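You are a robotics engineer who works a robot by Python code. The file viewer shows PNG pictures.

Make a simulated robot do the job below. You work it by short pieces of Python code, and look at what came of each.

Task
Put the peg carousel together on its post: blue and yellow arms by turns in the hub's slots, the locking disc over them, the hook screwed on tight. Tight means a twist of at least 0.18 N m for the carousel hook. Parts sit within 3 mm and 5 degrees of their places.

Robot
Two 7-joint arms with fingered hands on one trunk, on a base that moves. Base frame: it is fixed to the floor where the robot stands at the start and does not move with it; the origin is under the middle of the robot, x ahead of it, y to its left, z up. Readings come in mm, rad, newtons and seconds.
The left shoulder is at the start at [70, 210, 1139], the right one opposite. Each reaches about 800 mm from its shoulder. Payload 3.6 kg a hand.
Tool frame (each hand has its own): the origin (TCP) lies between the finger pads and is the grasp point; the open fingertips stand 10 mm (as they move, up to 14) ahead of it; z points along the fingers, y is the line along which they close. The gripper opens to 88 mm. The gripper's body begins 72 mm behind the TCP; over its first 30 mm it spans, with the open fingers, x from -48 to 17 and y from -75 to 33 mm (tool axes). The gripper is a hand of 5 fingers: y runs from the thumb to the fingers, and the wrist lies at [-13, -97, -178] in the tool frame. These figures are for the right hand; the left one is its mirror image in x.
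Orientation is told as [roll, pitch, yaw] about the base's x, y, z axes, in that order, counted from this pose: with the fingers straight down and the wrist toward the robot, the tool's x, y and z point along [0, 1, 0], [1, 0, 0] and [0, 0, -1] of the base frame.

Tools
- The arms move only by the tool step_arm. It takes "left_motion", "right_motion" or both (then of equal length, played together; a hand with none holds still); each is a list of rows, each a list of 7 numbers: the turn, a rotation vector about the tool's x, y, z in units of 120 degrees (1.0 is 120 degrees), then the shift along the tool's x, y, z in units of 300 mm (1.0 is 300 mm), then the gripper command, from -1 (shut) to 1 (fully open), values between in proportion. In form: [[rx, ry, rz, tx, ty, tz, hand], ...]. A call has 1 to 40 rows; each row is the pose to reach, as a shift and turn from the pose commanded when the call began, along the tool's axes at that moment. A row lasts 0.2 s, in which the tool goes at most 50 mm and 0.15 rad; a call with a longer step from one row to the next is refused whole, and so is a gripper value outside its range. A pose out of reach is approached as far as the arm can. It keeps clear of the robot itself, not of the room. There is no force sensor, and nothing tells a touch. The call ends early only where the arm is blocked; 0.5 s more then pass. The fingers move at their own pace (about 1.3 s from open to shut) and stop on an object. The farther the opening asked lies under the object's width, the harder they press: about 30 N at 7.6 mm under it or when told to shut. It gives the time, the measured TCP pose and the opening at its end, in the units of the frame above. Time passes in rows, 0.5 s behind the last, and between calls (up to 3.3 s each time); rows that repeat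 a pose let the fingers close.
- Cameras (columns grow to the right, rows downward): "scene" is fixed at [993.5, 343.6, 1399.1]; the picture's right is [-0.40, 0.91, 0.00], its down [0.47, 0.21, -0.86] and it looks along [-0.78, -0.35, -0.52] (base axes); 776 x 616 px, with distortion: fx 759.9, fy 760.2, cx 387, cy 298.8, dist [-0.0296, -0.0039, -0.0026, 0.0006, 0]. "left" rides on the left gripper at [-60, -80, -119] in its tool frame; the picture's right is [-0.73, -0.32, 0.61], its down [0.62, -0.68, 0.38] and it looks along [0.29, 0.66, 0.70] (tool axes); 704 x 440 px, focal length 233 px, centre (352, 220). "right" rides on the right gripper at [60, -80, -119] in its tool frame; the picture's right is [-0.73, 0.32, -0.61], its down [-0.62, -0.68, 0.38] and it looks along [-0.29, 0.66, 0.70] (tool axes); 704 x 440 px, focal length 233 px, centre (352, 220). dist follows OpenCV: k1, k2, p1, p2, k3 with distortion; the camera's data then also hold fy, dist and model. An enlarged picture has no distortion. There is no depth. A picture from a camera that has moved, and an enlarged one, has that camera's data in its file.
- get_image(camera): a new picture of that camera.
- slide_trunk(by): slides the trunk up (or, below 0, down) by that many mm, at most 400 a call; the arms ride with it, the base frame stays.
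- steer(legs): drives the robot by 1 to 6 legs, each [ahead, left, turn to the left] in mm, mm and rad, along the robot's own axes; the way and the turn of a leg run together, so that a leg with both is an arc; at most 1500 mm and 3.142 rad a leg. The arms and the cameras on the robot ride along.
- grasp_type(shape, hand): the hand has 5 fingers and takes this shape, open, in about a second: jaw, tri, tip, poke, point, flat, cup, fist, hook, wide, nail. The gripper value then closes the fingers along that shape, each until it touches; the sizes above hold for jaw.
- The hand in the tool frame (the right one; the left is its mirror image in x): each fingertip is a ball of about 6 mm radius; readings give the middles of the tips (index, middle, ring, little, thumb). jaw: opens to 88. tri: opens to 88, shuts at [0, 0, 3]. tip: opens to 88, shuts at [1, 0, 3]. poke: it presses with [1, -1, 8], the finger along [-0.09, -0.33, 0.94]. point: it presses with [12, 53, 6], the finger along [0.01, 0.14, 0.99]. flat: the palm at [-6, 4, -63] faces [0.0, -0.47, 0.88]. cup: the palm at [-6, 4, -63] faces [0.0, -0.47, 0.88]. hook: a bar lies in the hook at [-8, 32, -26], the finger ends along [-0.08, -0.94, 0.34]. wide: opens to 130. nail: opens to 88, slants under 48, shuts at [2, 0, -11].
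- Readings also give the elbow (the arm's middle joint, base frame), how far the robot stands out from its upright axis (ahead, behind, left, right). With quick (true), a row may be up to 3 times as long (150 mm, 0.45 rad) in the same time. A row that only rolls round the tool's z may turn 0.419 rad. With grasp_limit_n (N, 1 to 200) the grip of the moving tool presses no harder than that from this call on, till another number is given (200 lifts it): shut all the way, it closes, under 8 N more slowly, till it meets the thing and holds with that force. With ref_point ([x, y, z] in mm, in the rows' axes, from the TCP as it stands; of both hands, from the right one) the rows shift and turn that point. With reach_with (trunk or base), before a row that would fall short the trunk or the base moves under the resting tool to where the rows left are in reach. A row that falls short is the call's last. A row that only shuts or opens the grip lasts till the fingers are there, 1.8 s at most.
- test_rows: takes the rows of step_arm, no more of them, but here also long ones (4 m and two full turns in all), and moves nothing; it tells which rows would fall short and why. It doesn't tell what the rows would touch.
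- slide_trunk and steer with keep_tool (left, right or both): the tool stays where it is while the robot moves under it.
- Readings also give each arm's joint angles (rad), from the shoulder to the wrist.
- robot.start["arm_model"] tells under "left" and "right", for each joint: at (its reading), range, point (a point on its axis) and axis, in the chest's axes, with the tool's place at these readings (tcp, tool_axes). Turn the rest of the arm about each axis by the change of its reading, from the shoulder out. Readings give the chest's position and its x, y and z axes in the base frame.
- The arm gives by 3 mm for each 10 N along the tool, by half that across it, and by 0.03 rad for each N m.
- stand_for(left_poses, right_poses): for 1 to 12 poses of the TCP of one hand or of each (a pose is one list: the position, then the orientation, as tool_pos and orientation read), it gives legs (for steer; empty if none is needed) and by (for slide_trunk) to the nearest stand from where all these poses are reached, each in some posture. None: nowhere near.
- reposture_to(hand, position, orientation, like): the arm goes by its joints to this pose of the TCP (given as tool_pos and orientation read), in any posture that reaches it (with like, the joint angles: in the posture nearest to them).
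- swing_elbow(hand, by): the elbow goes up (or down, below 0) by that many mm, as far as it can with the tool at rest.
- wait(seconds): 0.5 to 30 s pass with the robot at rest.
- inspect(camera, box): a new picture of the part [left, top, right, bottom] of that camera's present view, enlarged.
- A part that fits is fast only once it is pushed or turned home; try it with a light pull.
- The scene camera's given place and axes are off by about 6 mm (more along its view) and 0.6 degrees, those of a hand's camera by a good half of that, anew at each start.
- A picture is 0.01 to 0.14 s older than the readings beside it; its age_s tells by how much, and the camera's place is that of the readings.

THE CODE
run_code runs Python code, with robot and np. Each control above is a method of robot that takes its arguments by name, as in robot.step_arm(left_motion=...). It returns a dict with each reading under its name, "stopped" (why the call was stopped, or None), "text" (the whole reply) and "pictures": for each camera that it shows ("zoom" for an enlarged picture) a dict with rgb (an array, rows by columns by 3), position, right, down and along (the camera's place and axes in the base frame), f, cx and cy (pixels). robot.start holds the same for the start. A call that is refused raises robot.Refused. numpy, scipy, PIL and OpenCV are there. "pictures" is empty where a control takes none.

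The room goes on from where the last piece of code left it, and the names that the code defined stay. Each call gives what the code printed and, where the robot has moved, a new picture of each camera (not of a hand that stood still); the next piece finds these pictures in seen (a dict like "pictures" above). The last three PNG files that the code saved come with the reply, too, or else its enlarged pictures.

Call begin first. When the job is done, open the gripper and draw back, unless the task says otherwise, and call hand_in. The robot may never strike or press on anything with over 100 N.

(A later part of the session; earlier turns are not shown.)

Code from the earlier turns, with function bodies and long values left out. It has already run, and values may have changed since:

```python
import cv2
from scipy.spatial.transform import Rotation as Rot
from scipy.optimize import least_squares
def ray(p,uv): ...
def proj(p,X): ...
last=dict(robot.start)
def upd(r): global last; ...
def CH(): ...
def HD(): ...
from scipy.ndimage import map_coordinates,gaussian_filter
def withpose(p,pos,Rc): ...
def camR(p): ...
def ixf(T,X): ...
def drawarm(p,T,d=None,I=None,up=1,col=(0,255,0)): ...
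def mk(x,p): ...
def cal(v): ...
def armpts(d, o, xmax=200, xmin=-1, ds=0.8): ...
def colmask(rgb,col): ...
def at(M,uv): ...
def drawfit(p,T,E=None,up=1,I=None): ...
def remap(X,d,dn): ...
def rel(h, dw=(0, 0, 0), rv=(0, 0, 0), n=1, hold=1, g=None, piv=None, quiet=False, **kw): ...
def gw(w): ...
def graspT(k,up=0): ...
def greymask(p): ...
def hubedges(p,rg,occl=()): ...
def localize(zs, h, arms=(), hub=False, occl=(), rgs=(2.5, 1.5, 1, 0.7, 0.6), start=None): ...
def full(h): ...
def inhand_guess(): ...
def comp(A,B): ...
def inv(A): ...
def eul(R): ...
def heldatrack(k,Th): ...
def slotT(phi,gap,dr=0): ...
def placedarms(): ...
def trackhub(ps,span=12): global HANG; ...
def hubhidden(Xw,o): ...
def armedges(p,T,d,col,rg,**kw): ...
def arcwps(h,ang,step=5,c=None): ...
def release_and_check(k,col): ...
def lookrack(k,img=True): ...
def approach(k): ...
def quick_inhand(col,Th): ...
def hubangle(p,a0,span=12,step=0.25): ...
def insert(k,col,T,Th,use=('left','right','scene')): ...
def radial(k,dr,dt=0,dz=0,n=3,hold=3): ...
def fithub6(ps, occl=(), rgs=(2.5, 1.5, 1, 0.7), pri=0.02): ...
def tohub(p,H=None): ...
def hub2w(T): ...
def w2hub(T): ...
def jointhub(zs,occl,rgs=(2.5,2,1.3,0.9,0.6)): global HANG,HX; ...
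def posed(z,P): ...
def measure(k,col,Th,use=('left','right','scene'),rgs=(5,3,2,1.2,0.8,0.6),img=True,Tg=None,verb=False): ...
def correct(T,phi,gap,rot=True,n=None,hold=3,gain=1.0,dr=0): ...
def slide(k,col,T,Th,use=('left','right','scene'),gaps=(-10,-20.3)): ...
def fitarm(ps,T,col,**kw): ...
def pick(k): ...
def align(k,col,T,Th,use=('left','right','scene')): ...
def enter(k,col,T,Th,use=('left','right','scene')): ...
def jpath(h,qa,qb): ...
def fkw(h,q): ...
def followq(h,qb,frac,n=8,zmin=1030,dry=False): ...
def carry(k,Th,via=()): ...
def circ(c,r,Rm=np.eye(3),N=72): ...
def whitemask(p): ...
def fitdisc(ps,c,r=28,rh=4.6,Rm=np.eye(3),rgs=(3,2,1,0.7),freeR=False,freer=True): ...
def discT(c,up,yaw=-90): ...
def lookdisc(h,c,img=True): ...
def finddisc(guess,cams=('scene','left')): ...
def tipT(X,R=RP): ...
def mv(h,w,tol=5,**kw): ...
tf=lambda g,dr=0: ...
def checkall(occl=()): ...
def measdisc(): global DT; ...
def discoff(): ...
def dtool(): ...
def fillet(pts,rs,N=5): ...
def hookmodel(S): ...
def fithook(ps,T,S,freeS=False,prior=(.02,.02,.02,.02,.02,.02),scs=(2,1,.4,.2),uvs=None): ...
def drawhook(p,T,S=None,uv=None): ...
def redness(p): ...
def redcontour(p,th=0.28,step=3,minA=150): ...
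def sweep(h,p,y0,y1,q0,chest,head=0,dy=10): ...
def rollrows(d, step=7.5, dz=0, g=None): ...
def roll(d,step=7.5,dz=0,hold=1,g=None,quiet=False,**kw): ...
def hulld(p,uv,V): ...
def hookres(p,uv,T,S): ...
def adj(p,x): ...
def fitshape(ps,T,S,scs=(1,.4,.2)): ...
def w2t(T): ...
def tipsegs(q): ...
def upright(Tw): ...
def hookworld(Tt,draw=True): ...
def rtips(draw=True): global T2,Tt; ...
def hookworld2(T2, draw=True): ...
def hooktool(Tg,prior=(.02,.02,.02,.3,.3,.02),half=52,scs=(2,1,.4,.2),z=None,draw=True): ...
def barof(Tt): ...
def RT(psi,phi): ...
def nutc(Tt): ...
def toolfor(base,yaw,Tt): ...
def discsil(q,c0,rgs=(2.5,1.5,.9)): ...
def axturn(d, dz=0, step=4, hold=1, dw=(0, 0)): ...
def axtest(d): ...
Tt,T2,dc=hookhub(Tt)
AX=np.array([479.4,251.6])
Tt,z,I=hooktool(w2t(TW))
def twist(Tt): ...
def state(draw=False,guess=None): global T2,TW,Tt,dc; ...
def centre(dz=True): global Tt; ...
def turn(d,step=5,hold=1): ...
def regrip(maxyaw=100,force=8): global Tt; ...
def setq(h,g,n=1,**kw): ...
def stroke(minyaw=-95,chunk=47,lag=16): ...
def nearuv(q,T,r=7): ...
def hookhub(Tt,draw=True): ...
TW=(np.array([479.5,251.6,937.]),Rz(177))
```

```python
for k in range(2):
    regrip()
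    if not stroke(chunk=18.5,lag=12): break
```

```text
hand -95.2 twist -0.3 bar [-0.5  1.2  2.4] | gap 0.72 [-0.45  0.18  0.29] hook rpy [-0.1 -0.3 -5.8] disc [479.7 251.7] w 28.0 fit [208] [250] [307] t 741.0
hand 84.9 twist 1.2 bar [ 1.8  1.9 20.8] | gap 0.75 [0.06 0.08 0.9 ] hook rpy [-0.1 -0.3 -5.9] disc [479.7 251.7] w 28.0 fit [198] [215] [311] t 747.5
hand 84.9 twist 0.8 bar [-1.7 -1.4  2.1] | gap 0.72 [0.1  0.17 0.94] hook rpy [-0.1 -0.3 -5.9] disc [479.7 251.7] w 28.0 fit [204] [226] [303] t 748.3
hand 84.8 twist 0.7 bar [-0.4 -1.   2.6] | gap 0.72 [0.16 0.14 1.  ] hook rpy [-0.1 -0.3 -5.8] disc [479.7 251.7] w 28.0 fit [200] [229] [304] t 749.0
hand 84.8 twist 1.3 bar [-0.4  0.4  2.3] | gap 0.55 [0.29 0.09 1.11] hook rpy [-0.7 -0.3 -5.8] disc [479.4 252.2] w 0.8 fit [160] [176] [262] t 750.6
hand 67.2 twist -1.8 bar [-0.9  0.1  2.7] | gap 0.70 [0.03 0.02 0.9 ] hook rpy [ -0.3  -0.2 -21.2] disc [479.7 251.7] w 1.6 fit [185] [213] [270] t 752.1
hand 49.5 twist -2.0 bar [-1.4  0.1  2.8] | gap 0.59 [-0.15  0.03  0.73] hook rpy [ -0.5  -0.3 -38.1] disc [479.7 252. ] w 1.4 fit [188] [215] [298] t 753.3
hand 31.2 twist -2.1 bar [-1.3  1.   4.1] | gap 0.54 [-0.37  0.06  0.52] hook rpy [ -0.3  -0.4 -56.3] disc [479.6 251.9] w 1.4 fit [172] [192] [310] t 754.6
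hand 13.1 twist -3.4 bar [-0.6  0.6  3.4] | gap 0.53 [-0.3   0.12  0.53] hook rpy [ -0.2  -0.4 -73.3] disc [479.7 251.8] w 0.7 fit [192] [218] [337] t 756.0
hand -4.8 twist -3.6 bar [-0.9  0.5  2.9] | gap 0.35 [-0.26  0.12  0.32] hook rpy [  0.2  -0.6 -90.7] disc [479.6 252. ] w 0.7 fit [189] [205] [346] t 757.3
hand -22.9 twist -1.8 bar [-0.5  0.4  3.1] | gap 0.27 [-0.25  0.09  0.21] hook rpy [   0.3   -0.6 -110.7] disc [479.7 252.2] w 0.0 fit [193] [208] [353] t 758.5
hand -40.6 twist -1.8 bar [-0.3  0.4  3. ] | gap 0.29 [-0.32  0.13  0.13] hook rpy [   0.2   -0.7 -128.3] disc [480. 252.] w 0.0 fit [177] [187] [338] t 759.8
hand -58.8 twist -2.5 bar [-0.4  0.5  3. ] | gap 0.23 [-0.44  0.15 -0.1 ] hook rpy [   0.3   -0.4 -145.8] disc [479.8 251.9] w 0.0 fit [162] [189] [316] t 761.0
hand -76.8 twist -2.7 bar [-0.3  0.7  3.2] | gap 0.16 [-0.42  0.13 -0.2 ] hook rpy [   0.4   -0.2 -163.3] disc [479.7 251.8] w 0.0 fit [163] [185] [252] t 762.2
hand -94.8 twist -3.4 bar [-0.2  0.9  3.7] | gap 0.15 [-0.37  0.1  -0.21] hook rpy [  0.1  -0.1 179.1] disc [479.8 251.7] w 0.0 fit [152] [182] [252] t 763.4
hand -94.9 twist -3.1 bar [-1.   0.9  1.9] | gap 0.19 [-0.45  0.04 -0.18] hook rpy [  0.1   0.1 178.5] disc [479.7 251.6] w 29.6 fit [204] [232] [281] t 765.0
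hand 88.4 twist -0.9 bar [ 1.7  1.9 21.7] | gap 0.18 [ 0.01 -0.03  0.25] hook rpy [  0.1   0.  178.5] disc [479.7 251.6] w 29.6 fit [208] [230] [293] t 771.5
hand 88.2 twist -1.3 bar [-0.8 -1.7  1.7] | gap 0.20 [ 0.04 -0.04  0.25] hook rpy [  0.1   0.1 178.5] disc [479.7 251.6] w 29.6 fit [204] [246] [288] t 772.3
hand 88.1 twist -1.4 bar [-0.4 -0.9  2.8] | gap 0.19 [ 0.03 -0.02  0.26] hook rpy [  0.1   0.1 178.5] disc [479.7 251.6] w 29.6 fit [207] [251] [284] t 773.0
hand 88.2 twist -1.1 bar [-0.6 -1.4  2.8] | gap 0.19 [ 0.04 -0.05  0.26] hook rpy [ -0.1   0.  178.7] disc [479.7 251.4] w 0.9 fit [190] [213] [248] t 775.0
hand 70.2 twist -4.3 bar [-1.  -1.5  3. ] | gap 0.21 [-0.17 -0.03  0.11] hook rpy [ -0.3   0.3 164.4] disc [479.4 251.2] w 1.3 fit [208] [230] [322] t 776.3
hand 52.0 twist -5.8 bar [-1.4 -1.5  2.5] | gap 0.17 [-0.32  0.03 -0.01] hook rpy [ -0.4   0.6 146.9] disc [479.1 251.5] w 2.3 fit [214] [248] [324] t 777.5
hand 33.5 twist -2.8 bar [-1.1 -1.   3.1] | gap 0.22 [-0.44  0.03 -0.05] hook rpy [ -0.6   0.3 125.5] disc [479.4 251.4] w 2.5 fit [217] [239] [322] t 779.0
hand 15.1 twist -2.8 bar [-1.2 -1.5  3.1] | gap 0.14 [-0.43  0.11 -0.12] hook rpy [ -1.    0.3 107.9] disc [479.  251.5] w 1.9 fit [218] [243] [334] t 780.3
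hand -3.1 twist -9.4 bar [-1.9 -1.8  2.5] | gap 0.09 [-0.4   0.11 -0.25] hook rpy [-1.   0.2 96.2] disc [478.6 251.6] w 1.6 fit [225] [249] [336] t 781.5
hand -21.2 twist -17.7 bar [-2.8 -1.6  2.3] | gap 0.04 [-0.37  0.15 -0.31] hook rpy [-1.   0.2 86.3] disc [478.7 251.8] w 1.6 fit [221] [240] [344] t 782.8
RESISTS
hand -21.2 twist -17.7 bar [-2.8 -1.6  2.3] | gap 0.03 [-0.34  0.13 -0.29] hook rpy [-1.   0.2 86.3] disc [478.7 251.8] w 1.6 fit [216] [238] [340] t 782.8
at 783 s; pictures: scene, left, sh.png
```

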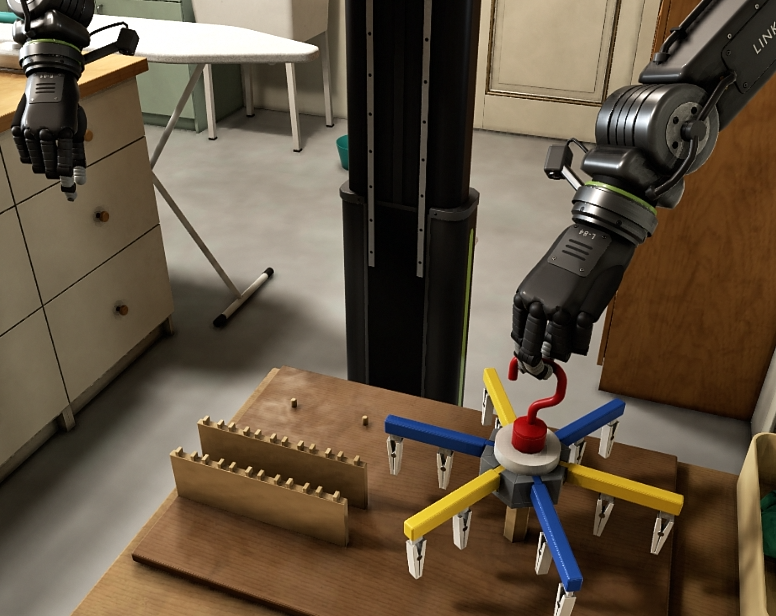

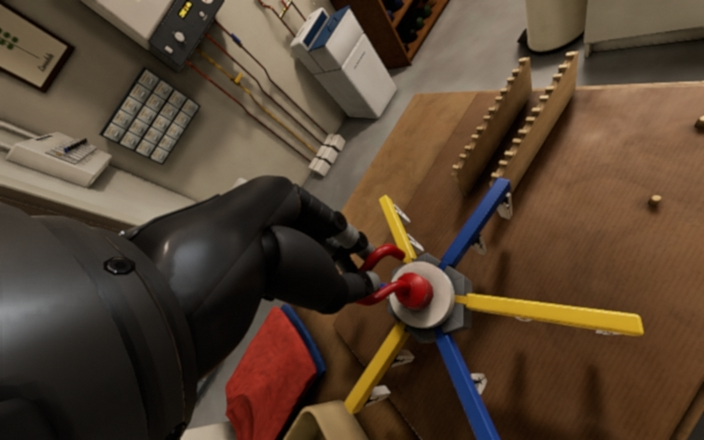

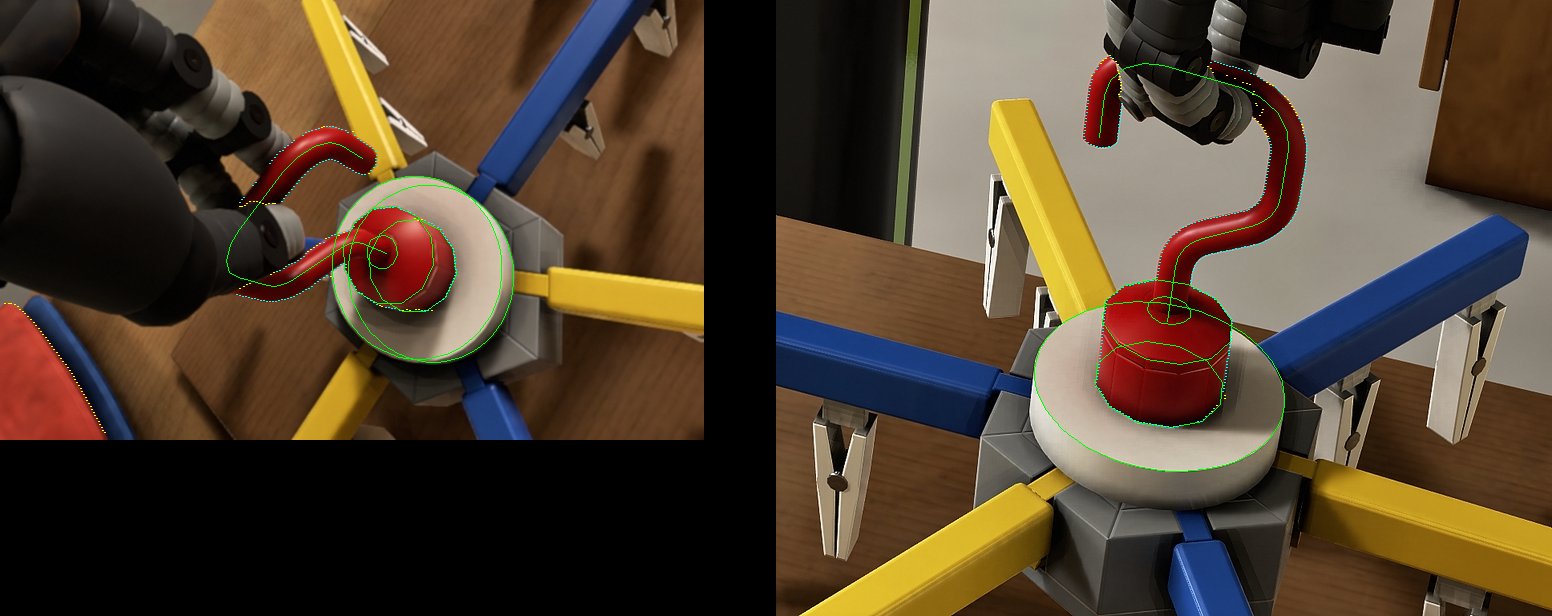

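```python
def grab():
    fs=[full('left') for _ in range(3)];f=dict(fs[0]);f['g']=np.mean([cv2.cvtColor(x['rgb'],cv2.COLOR_RGB2GRAY).astype(np.float32) for x in fs],0);f['c']=cal(fs[0]);return f
def campose(f0,f1,show_=False):
    # change of the tool's pose between two pictures, from the still background
    q=f0['c'];n=lambda g:np.clip((g-gaussian_filter(g,8))/(gaussian_filter(g,8)+10)*250+128,0,255).astype(np.uint8)
    g0,g1=n(f0['g']),n(f1['g']);H,W=g0.shape
    M=np.full((H,W),255,np.uint8);cv2.fillPoly(M,[np.array([(0,190),(130,215),(230,160),(310,165),(400,240),(400,320),(330,330),(215,370),(205,440),(0,440)])],0)
    P0=cv2.goodFeaturesToTrack(g0,900,0.01,6,mask=M)
    P1,st,er=cv2.calcOpticalFlowPyrLK(g0,g1,P0,None,winSize=(13,13),maxLevel=2,criteria=(3,50,1e-3));P0=P0[st[:,0]==1,0]+.5;P1=P1[st[:,0]==1,0]+.5
    X=[];k=[]
    for i,uv in enumerate(P0):
        o,d=ray(q,uv);x=o+d*(816-o[2])/d[2] if d[2]<-.05 else None
        if x is not None and 322<x[0]<640 and -80<x[1]<400:
            y=o+d*(900-o[2])/d[2]
            if np.linalg.norm(y[:2]-AX)<165 or np.linalg.norm(x[:2]-AX)<150 and g0[int(uv[1]),int(uv[0])]>200: continue
        elif x is None or not(300<x[0]<760 and -100<x[1]<680): x=o+d*(min(1800,o[2]/max(-d[2],1e-3)))
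        X.append(x);k.append(i)
    X=np.array(X);P1=P1[k];p0=f0['tool'][0]
    def res(x):
        dR=Rot.from_rotvec(x[3:]/1000).as_matrix();return (proj(withpose(q,p0+x[:3]+dR@(q['position']-p0),dR@camR(q)),X)-P1).ravel()
    r=least_squares(res,np.zeros(6),loss='cauchy',f_scale=1);r=least_squares(res,r.x,loss='cauchy',f_scale=.15)
    return r.x[:3],r.x[3:],len(X),round(float(np.median(abs(r.fun))),3)
def release(w=30):
    f0=grab();setq('left',gw(w),n=3);f1=grab();dp,rv,n,med=campose(f0,f1)
    print('on release the hand moved',dp.round(2),'mm, turned',rv.round(2),'mrad -> twist about %.2f N m'%(-rv[2]/30),n,med);state();return f0,f1
fa=grab();upd(robot.wait(seconds=0.6));fb=grab();print('still',campose(fa,fb));state()
f0,f1=release()
upd(robot.wait(seconds=1));f2=grab();print('later',campose(f1,f2))
```

```text
still (array([-0.48, -0.09, -0.27]), array([-0.83, -1.39, -2.02]), 398, 0.076)
hand -21.2 twist -17.7 bar [-2.8 -1.3  1.8] | gap 0.04 [-0.36  0.17 -0.28] hook rpy [-1.   0.1 86.2] disc [478.7 251.7] w 1.5 fit [221] [239] [353] t 783.4
on release the hand moved [-0.46 -0.06 -0.66] mm, turned [-0.01 -0.11 -3.14] mrad -> twist about 0.10 N m 409 0.073
hand -21.3 twist -18.6 bar [-1.9  1.6  2.2] | gap 0.16 [-0.37  0.22 -0.01] hook rpy [-0.1  0.1 86.7] disc [479.7 251.6] w 29.8 fit [232] [249] [337] t 785.2
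later (array([-0.01,  0.07, -0.01]), array([-0.03,  0.  ,  0.06]), 432, 0.026)
at 786 s; pictures: scene, left, 2133_zoom.png, 2142_zoom.png, 2144_zoom.png
```

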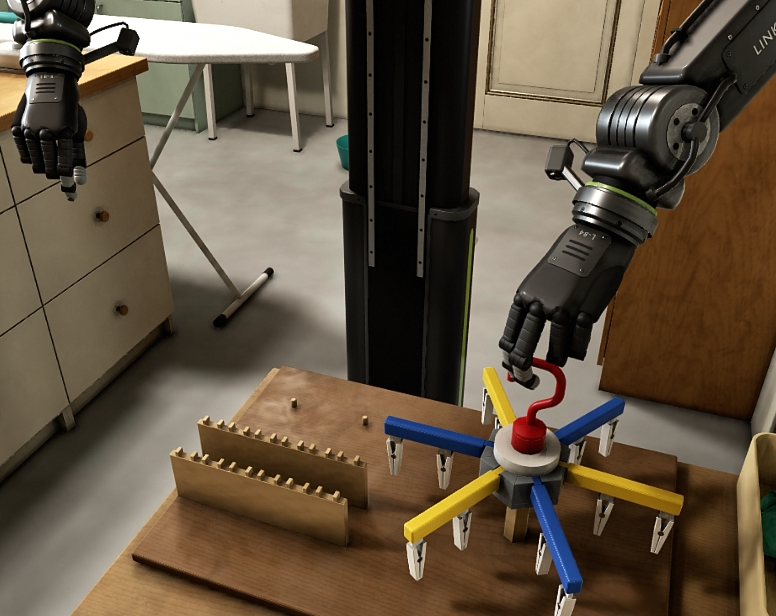

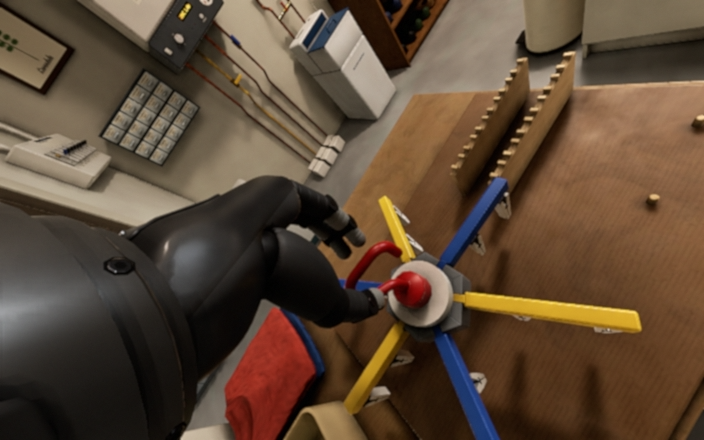

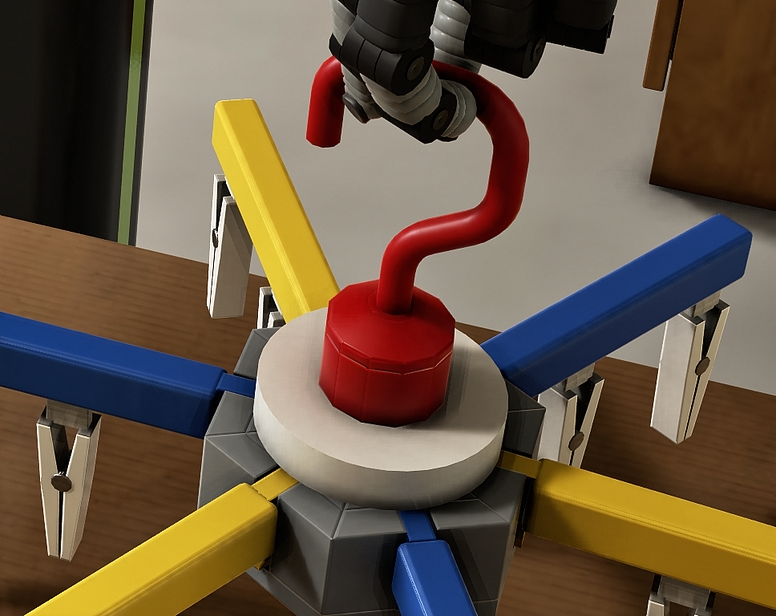

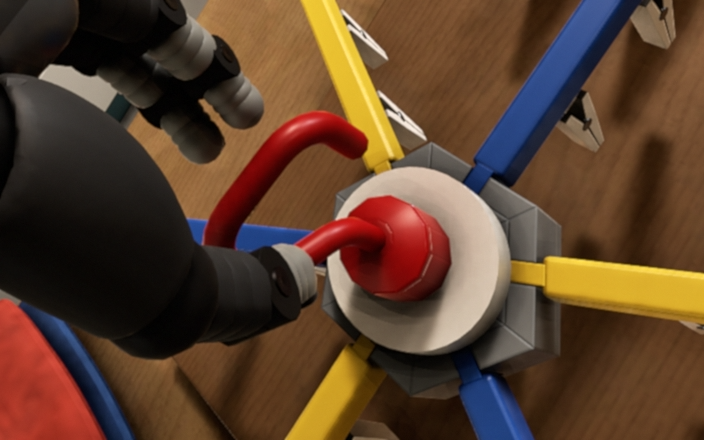

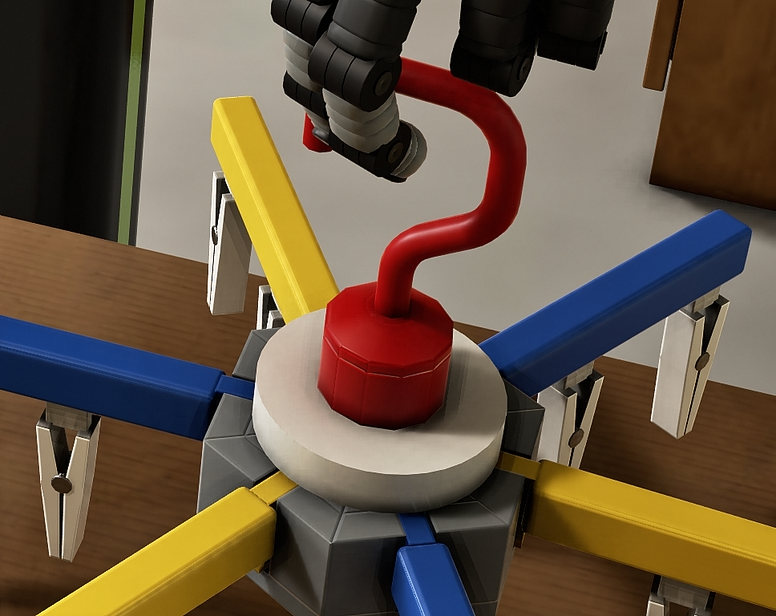

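```python
BAR=np.array([-1.5,-1.0,2.7])
regrip(maxyaw=40,force=20)
def tighten(lag,step=8,nmax=10):
    for i in range(nmax):
        turn(step,step=4);tw=state()
        assert np.linalg.norm(dc[:2]-[479.7,251.6])<3
        if tw<-lag or np.degrees(last['left_orientation'][2])<-90: break
    upd(robot.wait(seconds=1.2));state(True);print('tips',last['left_fingertips'])
tighten(14)
f0,f1=release()
```

```text
hand -21.3 twist -18.6 bar [-1.9  1.5  2.1] | gap 0.16 [-0.34  0.21  0.  ] hook rpy [-0.1  0.1 86.6] disc [479.8 251.6] w 29.8 fit [228] [251] [334] t 786.5
hand -3.0 twist -0.1 bar [-1.7  0.8 21.9] | gap 0.16 [-0.37  0.22 -0.01] hook rpy [-0.   0.  86.5] disc [479.7 251.6] w 29.8 fit [239] [260] [353] t 788.5
hand -3.0 twist -0.3 bar [-1.8 -1.4  0.7] | gap 0.15 [-0.33  0.24  0.02] hook rpy [-0.   0.1 86.7] disc [479.7 251.6] w 29.8 fit [233] [274] [329] t 789.4
hand -3.0 twist -0.2 bar [-0.8 -0.5  3.4] | gap 0.17 [-0.36  0.14 -0.02] hook rpy [-0.1  0.1 86.8] disc [479.8 251.6] w 29.8 fit [232] [264] [328] t 790.1
hand -3.0 twist -0.3 bar [-0.8 -0.1  3.5] | gap 0.08 [-0.35  0.12 -0.07] hook rpy [ 0.2  0.4 90.9] disc [480.  252.1] w 0.0 fit [226] [246] [353] t 791.7
hand -10.9 twist -7.1 bar [-1.  -0.2  4. ] | gap 0.14 [-0.31  0.17  0.05] hook rpy [ 0.2  0.1 86.1] disc [480.2 251.7] w 0.0 fit [233] [250] [340] t 793.2
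hand -19.0 twist -14.7 bar [-1.6 -0.7  3.7] | gap 0.15 [-0.28  0.19  0.03] hook rpy [ 0.  -0.1 85.4] disc [480.  251.5] w 0.0 fit [231] [255] [348] t 794.2
hand -18.9 twist -14.5 bar [-1.9 -0.6  3.9] | gap 0.17 [-0.29  0.17  0.02] hook rpy [ 0.  -0.1 85.2] disc [480.  251.5] w 0.0 fit [224] [249] [353] t 795.4
tips [[-7.2, 7.0, 3.7], [7.7, 3.9, 2.7], [20.8, -2.6, -55.7], [31.4, -5.5, -58.9], [-1.3, -8.7, 3.3]]
on release the hand moved [ 0.07 -0.02 -1.03] mm, turned [-0.27 -0.03 -2.73] mrad -> twist about 0.09 N m 462 0.086
hand -19.0 twist -15.1 bar [-1.3 -0.2  4. ] | gap 0.14 [-0.36  0.24 -0.02] hook rpy [-0.1  0.1 85.8] disc [479.8 251.6] w 29.0 fit [234] [247] [340] t 797.1
at 797 s; pictures: scene, sh.png
```

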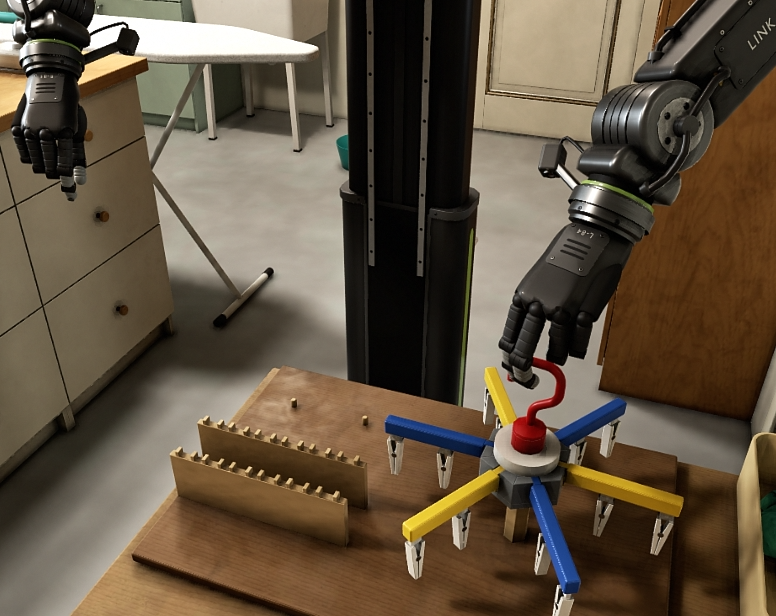

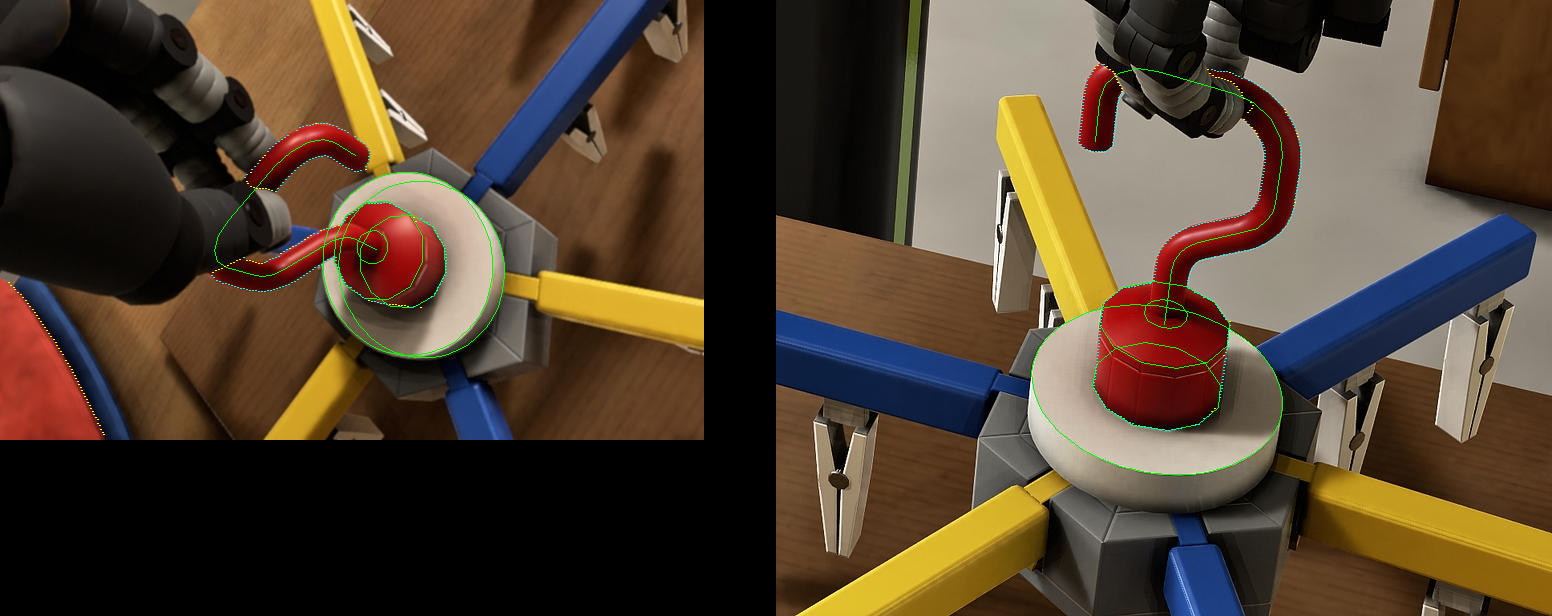

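```python
setq('left',-1,grasp_limit_n=22);state()
tighten(26,step=6)
f0,f1=release(32)
```

```text
hand -19.0 twist -14.5 bar [-1.9 -1.   2.9] | gap 0.17 [-0.32  0.25  0.02] hook rpy [-0.  -0.  85.4] disc [479.9 251.5] w 1.8 fit [237] [257] [349] t 798.7
hand -24.6 twist -19.9 bar [-3.7 -1.   3.3] | gap 0.22 [-0.32  0.23  0.  ] hook rpy [-0.2 -0.3 84.9] disc [479.6 251.2] w 0.0 fit [219] [243] [350] t 799.7
hand -30.6 twist -21.4 bar [-3.7 -0.9  3.2] | gap 0.19 [-0.28  0.19 -0.01] hook rpy [-0.1 -0.2 80.9] disc [479.8 251.3] w 0.0 fit [214] [239] [346] t 800.6
hand -36.5 twist -22.6 bar [-3.5 -0.8  3.3] | gap 0.18 [-0.27  0.2   0.02] hook rpy [-0.1 -0.2 76.2] disc [479.8 251.3] w 0.0 fit [206] [232] [332] t 801.4
hand -42.3 twist -23.9 bar [-3.6 -0.8  3.2] | gap 0.17 [-0.25  0.19  0.01] hook rpy [-0.1 -0.1 71.5] disc [479.8 251.5] w 0.0 fit [212] [238] [328] t 802.3
hand -48.6 twist -25.0 bar [-2.9 -0.7  4. ] | gap 0.18 [-0.26  0.19  0.01] hook rpy [-0.1 -0.2 66.3] disc [479.8 251.4] w 0.0 fit [188] [223] [315] t 803.3
hand -54.7 twist -24.7 bar [-2.5 -0.7  4.1] | gap 0.16 [-0.28  0.18 -0.03] hook rpy [ 0.  -0.1 60.1] disc [479.9 251.4] w 0.0 fit [185] [214] [312] t 804.3
hand -60.6 twist -25.8 bar [-2.  -0.4  4.8] | gap 0.14 [-0.3   0.19 -0.05] hook rpy [ 0.1 -0.1 55.4] disc [480.1 251.5] w 0.0 fit [185] [227] [305] t 805.2
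hand -66.2 twist -26.6 bar [-2.6 -0.9  5.3] | gap 0.13 [-0.44  0.09 -0.22] hook rpy [-0.  -0.1 50.2] disc [480.  251.5] w 0.0 fit [184] [237] [298] t 806.2
hand -66.7 twist -27.1 bar [-2.5 -1.7  5.2] | gap 0.15 [-0.42  0.1  -0.16] hook rpy [ 0.   0.  50.5] disc [480.  251.5] w 0.8 fit [181] [224] [305] t 807.4
tips [[-7.8, 8.8, 5.2], [7.4, 2.7, 2.4], [21.5, -4.3, -51.7], [30.3, -5.6, -57.4], [-2.9, -11.5, 2.6]]
on release the hand moved [-0.4   0.33 -2.46] mm, turned [-0.72  0.64 -7.1 ] mrad -> twist about 0.24 N m 422 0.124
hand -66.9 twist -28.3 bar [-2.2 -0.4  4.1] | gap 0.09 [-0.41  0.17 -0.22] hook rpy [-0.3 -0.1 51.1] disc [479.8 251.6] w 33.4 fit [193] [232] [339] t 809.3
at 809 s; pictures: scene, left, sh.png
```

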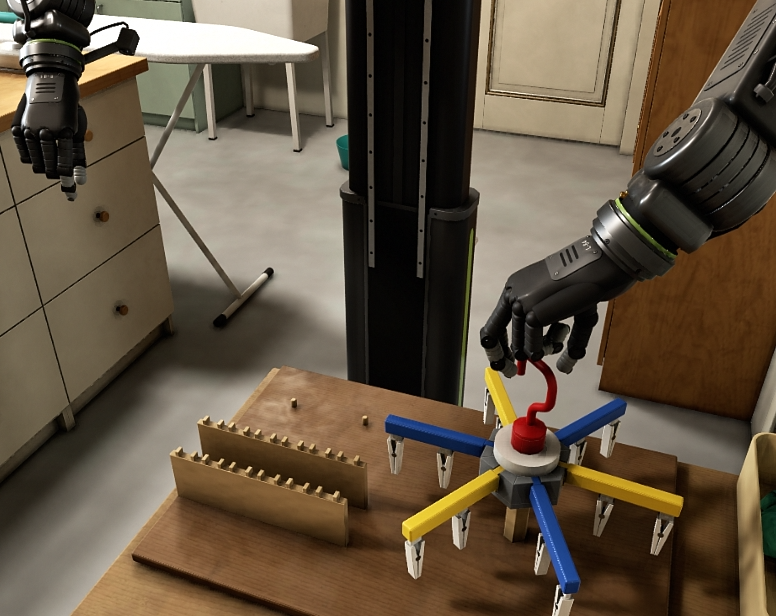

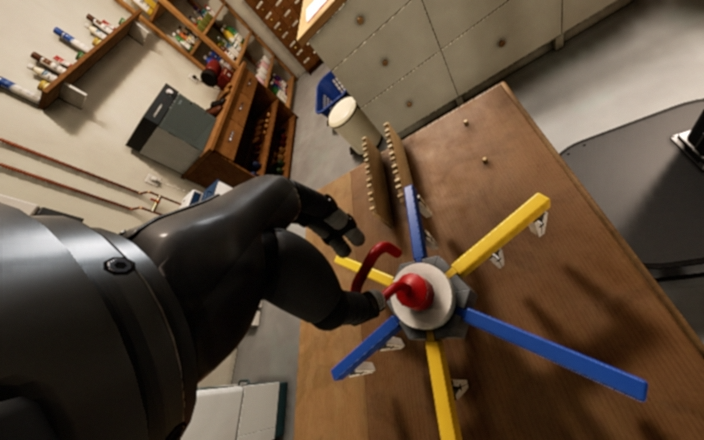

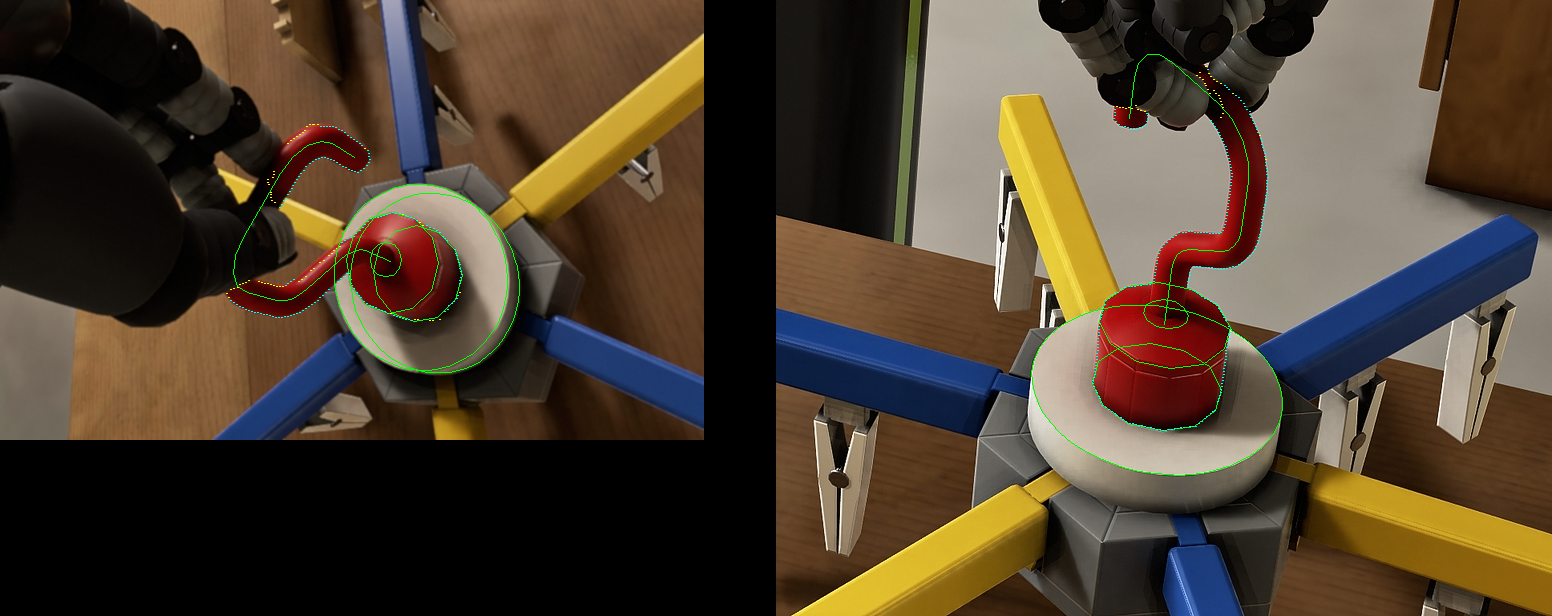

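```python
BAR=np.array([-2.6,-0.7,2.3]);centre();state()
print(robot.test_rows(left_motion=rollrows(40))['text'][:60])
setq('left',-1,grasp_limit_n=28);state()
for i in range(6):
    turn(5,step=3);tw=state()
    assert np.linalg.norm(dc[:2]-[479.7,251.6])<3
    if eul(TW[1])[2]<31 or tw<-36: break
upd(robot.wait(seconds=1.2));state(True);print('tips',last['left_fingertips'])
f0,f1=release(34)
```

```text
hand -67.0 twist -28.4 bar [-2.4 -0.1  2.4] | gap 0.10 [-0.4   0.14 -0.21] hook rpy [-0.3 -0.1 51.1] disc [479.8 251.6] w 33.4 fit [192] [234] [326] t 810.0
every row is in reach
left fingertips at the last pose, as n
hand -67.0 twist -28.4 bar [-2.9 -0.7  0.7] | gap 0.12 [-0.43  0.16 -0.21] hook rpy [ 0.1 -0.1 51.9] disc [480.  251.6] w 6.7 fit [187] [224] [280] t 811.6
hand -71.7 twist -32.5 bar [-3.9 -0.2 -1.8] | gap 0.15 [-0.44  0.05 -0.23] hook rpy [ 0.2 -0.4 51.9] disc [479.7 251.3] w 3.3 fit [178] [229] [272] t 812.5
hand -76.7 twist -37.5 bar [-3.7  0.3 -1.5] | gap 0.14 [-0.44  0.03 -0.19] hook rpy [ 0.3 -0.3 51.6] disc [479.7 251.3] w 3.2 fit [175] [222] [268] t 813.4
hand -76.5 twist -36.9 bar [-3.9  0.  -1.8] | gap 0.13 [-0.41  0.01 -0.17] hook rpy [ 0.4 -0.2 51.7] disc [479.7 251.4] w 2.0 fit [180] [227] [266] t 814.6
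tips [[-7.0, 7.3, 4.2], [6.9, -0.2, 1.1], [21.3, -3.9, -54.4], [30.7, -4.3, -59.5], [-3.3, -10.3, 1.7]]
on release the hand moved [-0.56 -1.92  1.76] mm, turned [ 0.46  0.43 -7.35] mrad -> twist about 0.25 N m 505 0.127
hand -77.0 twist -38.7 bar [-2.9 -0.5  2.6] | gap 0.08 [-0.36  0.12 -0.19] hook rpy [-0.3 -0.1 51.2] disc [479.8 251.6] w 34.0 fit [187] [223] [349] t 816.4
at 816 s; pictures: scene, left, sh.png
```

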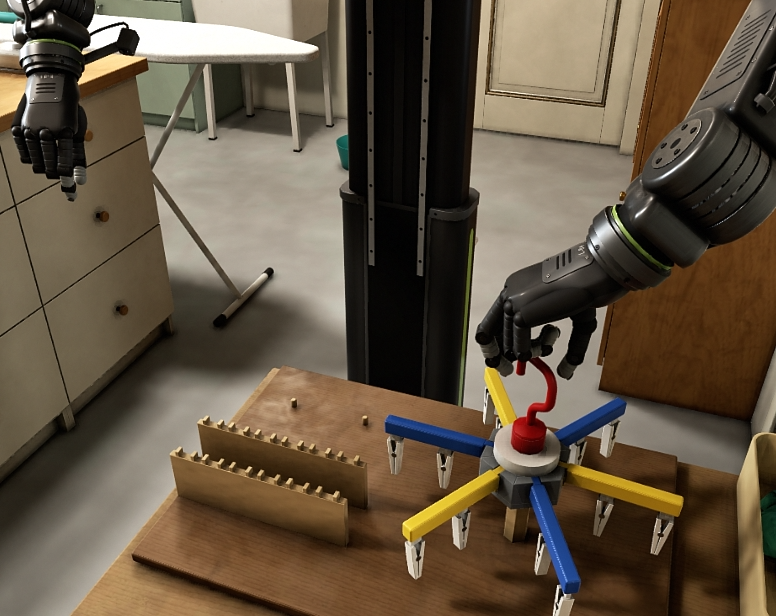

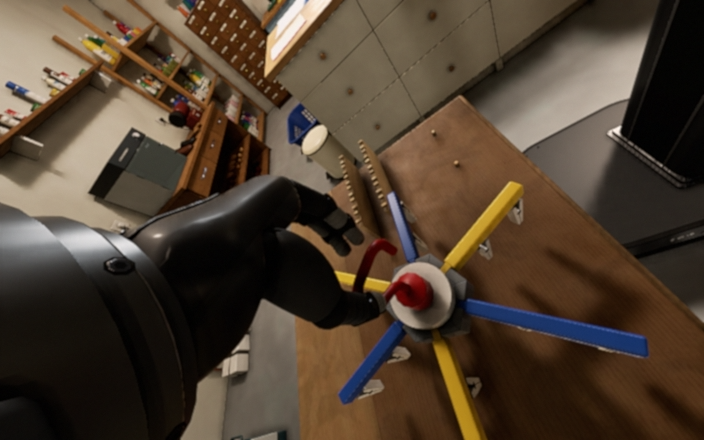

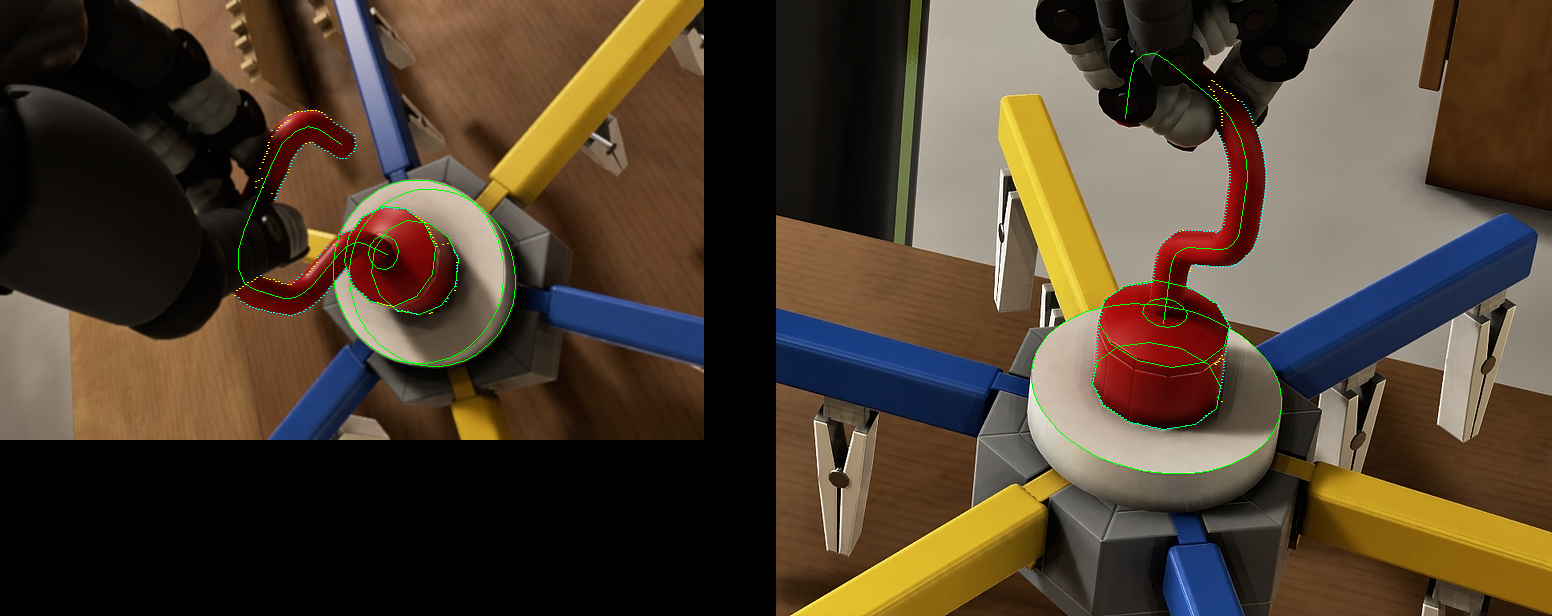

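```python
BAR=np.array([-3.0,0.2,3.4]);centre();state()
print(robot.test_rows(left_motion=rollrows(35))['text'][:60])
setq('left',gw(13),n=2,grasp_limit_n=28);state();print('tips',last['left_fingertips'])
for i in range(7):
    turn(4.5,step=2.5);tw=state()
    assert np.linalg.norm(dc[:2]-[479.7,251.6])<3
    if eul(TW[1])[2]<34 or tw<-56 or barof(Tt)[2]<0.3: break
upd(robot.wait(seconds=1.2));state(True);print('tips',last['left_fingertips'])
f0,f1=release(38)
```

```text
hand -77.0 twist -38.7 bar [-2.9 -0.4  2.7] | gap 0.10 [-0.36  0.09 -0.17] hook rpy [-0.2 -0.1 51.2] disc [479.8 251.6] w 34.0 fit [188] [228] [346] t 817.1
every row is in reach
left fingertips at the last pose, as n
hand -76.8 twist -38.4 bar [-3.6  0.9  1. ] | gap 0.16 [-0.38 -0.02 -0.07] hook rpy [ 0.3 -0.4 51.5] disc [480. 251.] w 12.5 fit [186] [229] [291] t 818.9
tips [[-7.4, 11.8, 3.4], [8.0, 4.2, -0.6], [21.1, -5.8, -52.0], [30.7, -6.3, -55.9], [-0.6, -12.2, 2.7]]
hand -81.5 twist -42.3 bar [-3.7 -0.3  2.2] | gap 0.11 [-0.47  0.   -0.26] hook rpy [-0.2 -0.1 50.6] disc [479.9 251.6] w 12.8 fit [184] [236] [297] t 820.1
hand -85.7 twist -45.9 bar [-4.  -0.4  1.9] | gap 0.13 [-0.52  0.   -0.33] hook rpy [-0.2 -0.2 50.5] disc [479.9 251.5] w 12.1 fit [185] [235] [300] t 821.3
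hand -90.0 twist -50.1 bar [-4.2 -0.3  1.7] | gap 0.13 [-0.5   0.01 -0.33] hook rpy [-0.3 -0.3 50.2] disc [479.8 251.5] w 11.2 fit [179] [226] [308] t 822.5
hand -94.7 twist -54.6 bar [-4.7 -1.6  1.8] | gap 0.11 [-0.51  0.03 -0.35] hook rpy [-0.4 -0.2 50.3] disc [479.7 251.6] w 13.9 fit [171] [216] [300] t 823.7
hand -98.8 twist -58.7 bar [-5.1 -0.7  1.7] | gap 0.15 [-0.47  0.09 -0.31] hook rpy [-0.3 -0.2 49.7] disc [479.7 251.6] w 13.7 fit [173] [216] [302] t 824.9
hand -98.9 twist -58.8 bar [-5.4 -1.5  2.1] | gap 0.10 [-0.34  0.09 -0.25] hook rpy [-0.5 -0.2 49.9] disc [479.6 251.7] w 13.1 fit [170] [208] [306] t 826.1
tips [[-6.4, 12.6, 3.8], [7.2, 9.4, 2.9], [21.2, -5.1, -49.0], [29.9, -6.5, -55.0], [-5.9, -17.0, 3.0]]
on release the hand moved [-0.66  0.64  0.42] mm, turned [ 1.07  0.14 -7.34] mrad -> twist about 0.24 N m 450 0.112
hand -99.4 twist -60.8 bar [-3.6 -0.   1.9] | gap 0.09 [-0.43  0.2  -0.36] hook rpy [-0.3 -0.1 50.9] disc [479.8 251.6] w 38.6 fit [187] [220] [350] t 827.9
at 828 s; pictures: scene, left, sh.png
```

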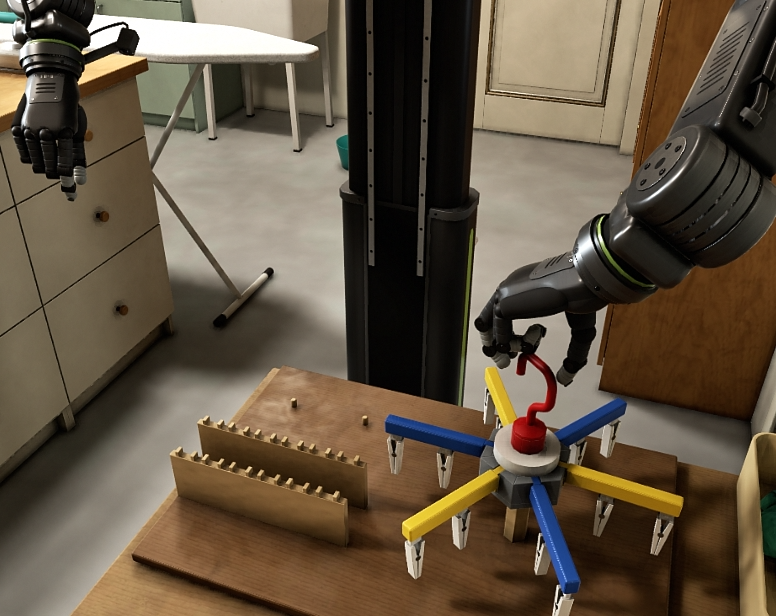

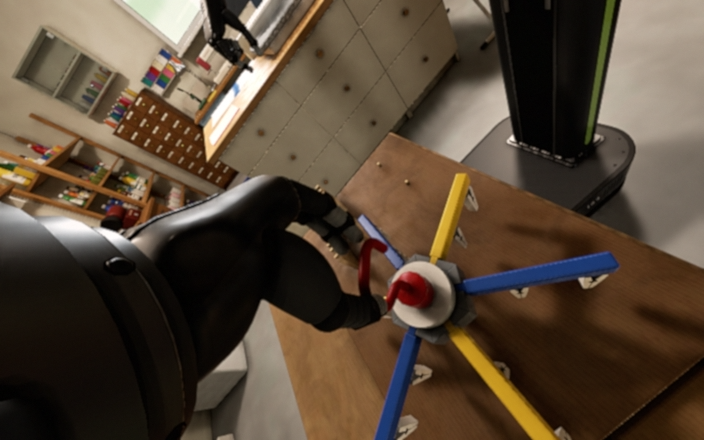

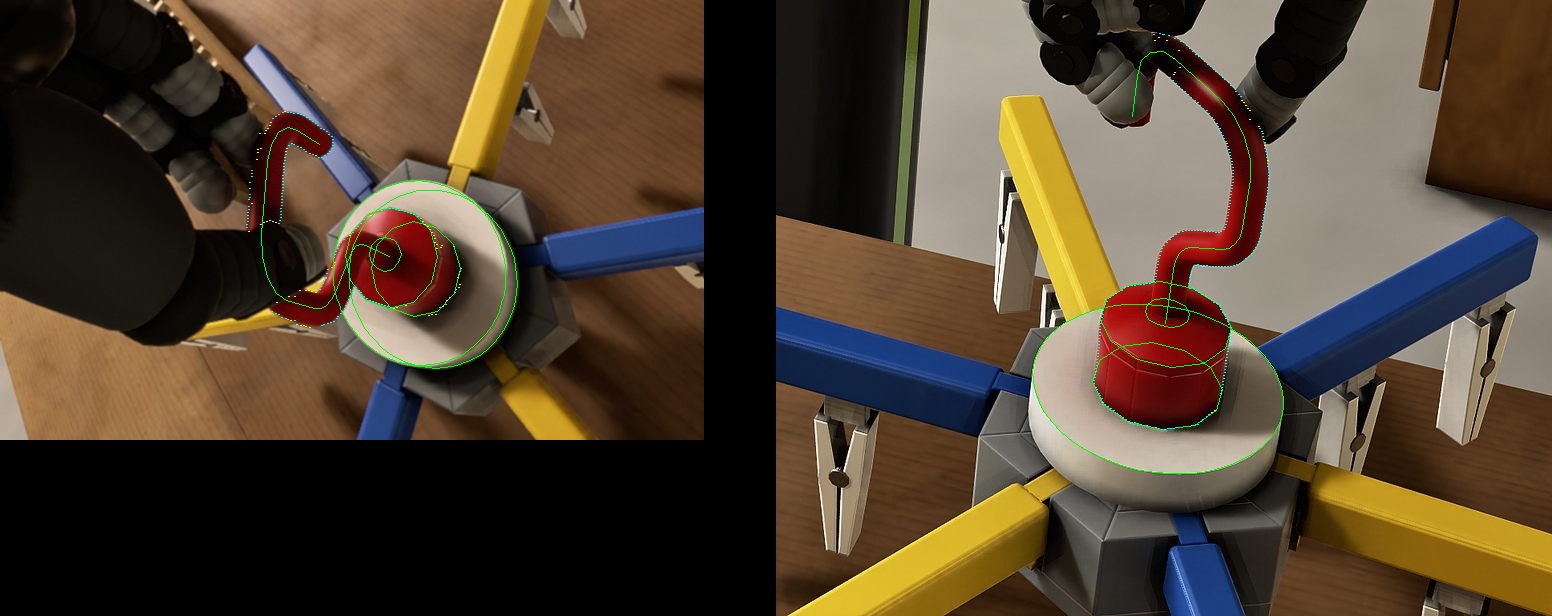

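```python
rel('left',(0,0,3),n=1,hold=0,quiet=True)
roll(-46,step=5,hold=2,quiet=True);state(guess=w2t(TW))
BAR=np.array([-2.2,-0.9,3.4]);centre();state()
if np.linalg.norm(barof(Tt)-BAR)>0.8: centre();state()
setq('left',gw(16));setq('left',-1,grasp_limit_n=30);state()
for i in range(8):
    turn(5,step=3);tw=state()
    assert np.linalg.norm(dc[:2]-[479.7,251.6])<3
    if eul(TW[1])[2]<36 or tw<-37 or not 0.5<barof(Tt)[2]<6: break
upd(robot.wait(seconds=1.2));state(True);print('tips',last['left_fingertips'])
f0,f1=release(34)
```

```text
hand -53.7 twist -14.8 bar [-1.2 -2.5  5.6] | gap 0.09 [-0.29  0.15 -0.1 ] hook rpy [-0.2 -0.1 50.8] disc [479.8 251.6] w 38.6 fit [206] [227] [338] t 830.9
hand -53.8 twist -15.4 bar [-2.2 -1.   3.8] | gap 0.10 [-0.31  0.13 -0.11] hook rpy [-0.2 -0.1 50.8] disc [479.8 251.6] w 38.6 fit [219] [252] [328] t 831.6
hand -53.7 twist -15.0 bar [-2.8 -0.2  2.6] | gap 0.12 [-0.27  0.05 -0.02] hook rpy [ 0.5 -0.3 52.1] disc [480.  251.3] w 2.0 fit [194] [222] [280] t 834.5
hand -58.4 twist -19.8 bar [-3.1  0.   2.9] | gap 0.15 [-0.26  0.09  0.  ] hook rpy [ 0.4 -0.3 51.1] disc [480.1 251.1] w 0.2 fit [191] [231] [286] t 835.7
hand -63.3 twist -23.9 bar [-3.3  0.   2.9] | gap 0.16 [-0.31  0.08 -0.04] hook rpy [ 0.2 -0.1 50.6] disc [480.  251.3] w 0.1 fit [182] [223] [288] t 836.6
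hand -68.0 twist -28.1 bar [-3.2  0.3  3. ] | gap 0.14 [-0.4   0.11 -0.17] hook rpy [ 0.1 -0.1 50.4] disc [479.9 251.4] w 0.2 fit [178] [229] [291] t 837.5
hand -72.8 twist -32.8 bar [-3.5  0.3  2.7] | gap 0.14 [-0.46  0.08 -0.23] hook rpy [ 0.1 -0.1 50. ] disc [480.  251.4] w 0.2 fit [174] [224] [285] t 838.4
hand -77.8 twist -37.2 bar [-4.   0.5  3.6] | gap 0.16 [-0.51  0.   -0.25] hook rpy [ 0.  -0.2 49.6] disc [479.9 251.4] w 0.1 fit [177] [235] [287] t 839.2
hand -77.8 twist -37.7 bar [-4.1  0.6  3.5] | gap 0.17 [-0.49  0.03 -0.23] hook rpy [ 0.1 -0.2 49.6] disc [479.9 251.4] w 0.1 fit [175] [226] [288] t 840.4
tips [[-7.2, 9.3, 4.8], [7.8, 0.0, 1.7], [21.0, -3.7, -54.6], [31.1, -4.1, -58.8], [-3.5, -8.9, 2.9]]
on release the hand moved [-0.27 -1.06 -1.26] mm, turned [ -0.27   0.78 -10.12] mrad -> twist about 0.34 N m 497 0.108
hand -78.4 twist -39.6 bar [-3.2  0.1  3.5] | gap 0.10 [-0.51  0.13 -0.33] hook rpy [-0.2 -0.1 50.6] disc [479.8 251.6] w 35.6 fit [196] [228] [354] t 842.1
at 842 s; pictures: scene, left, sh.png
```

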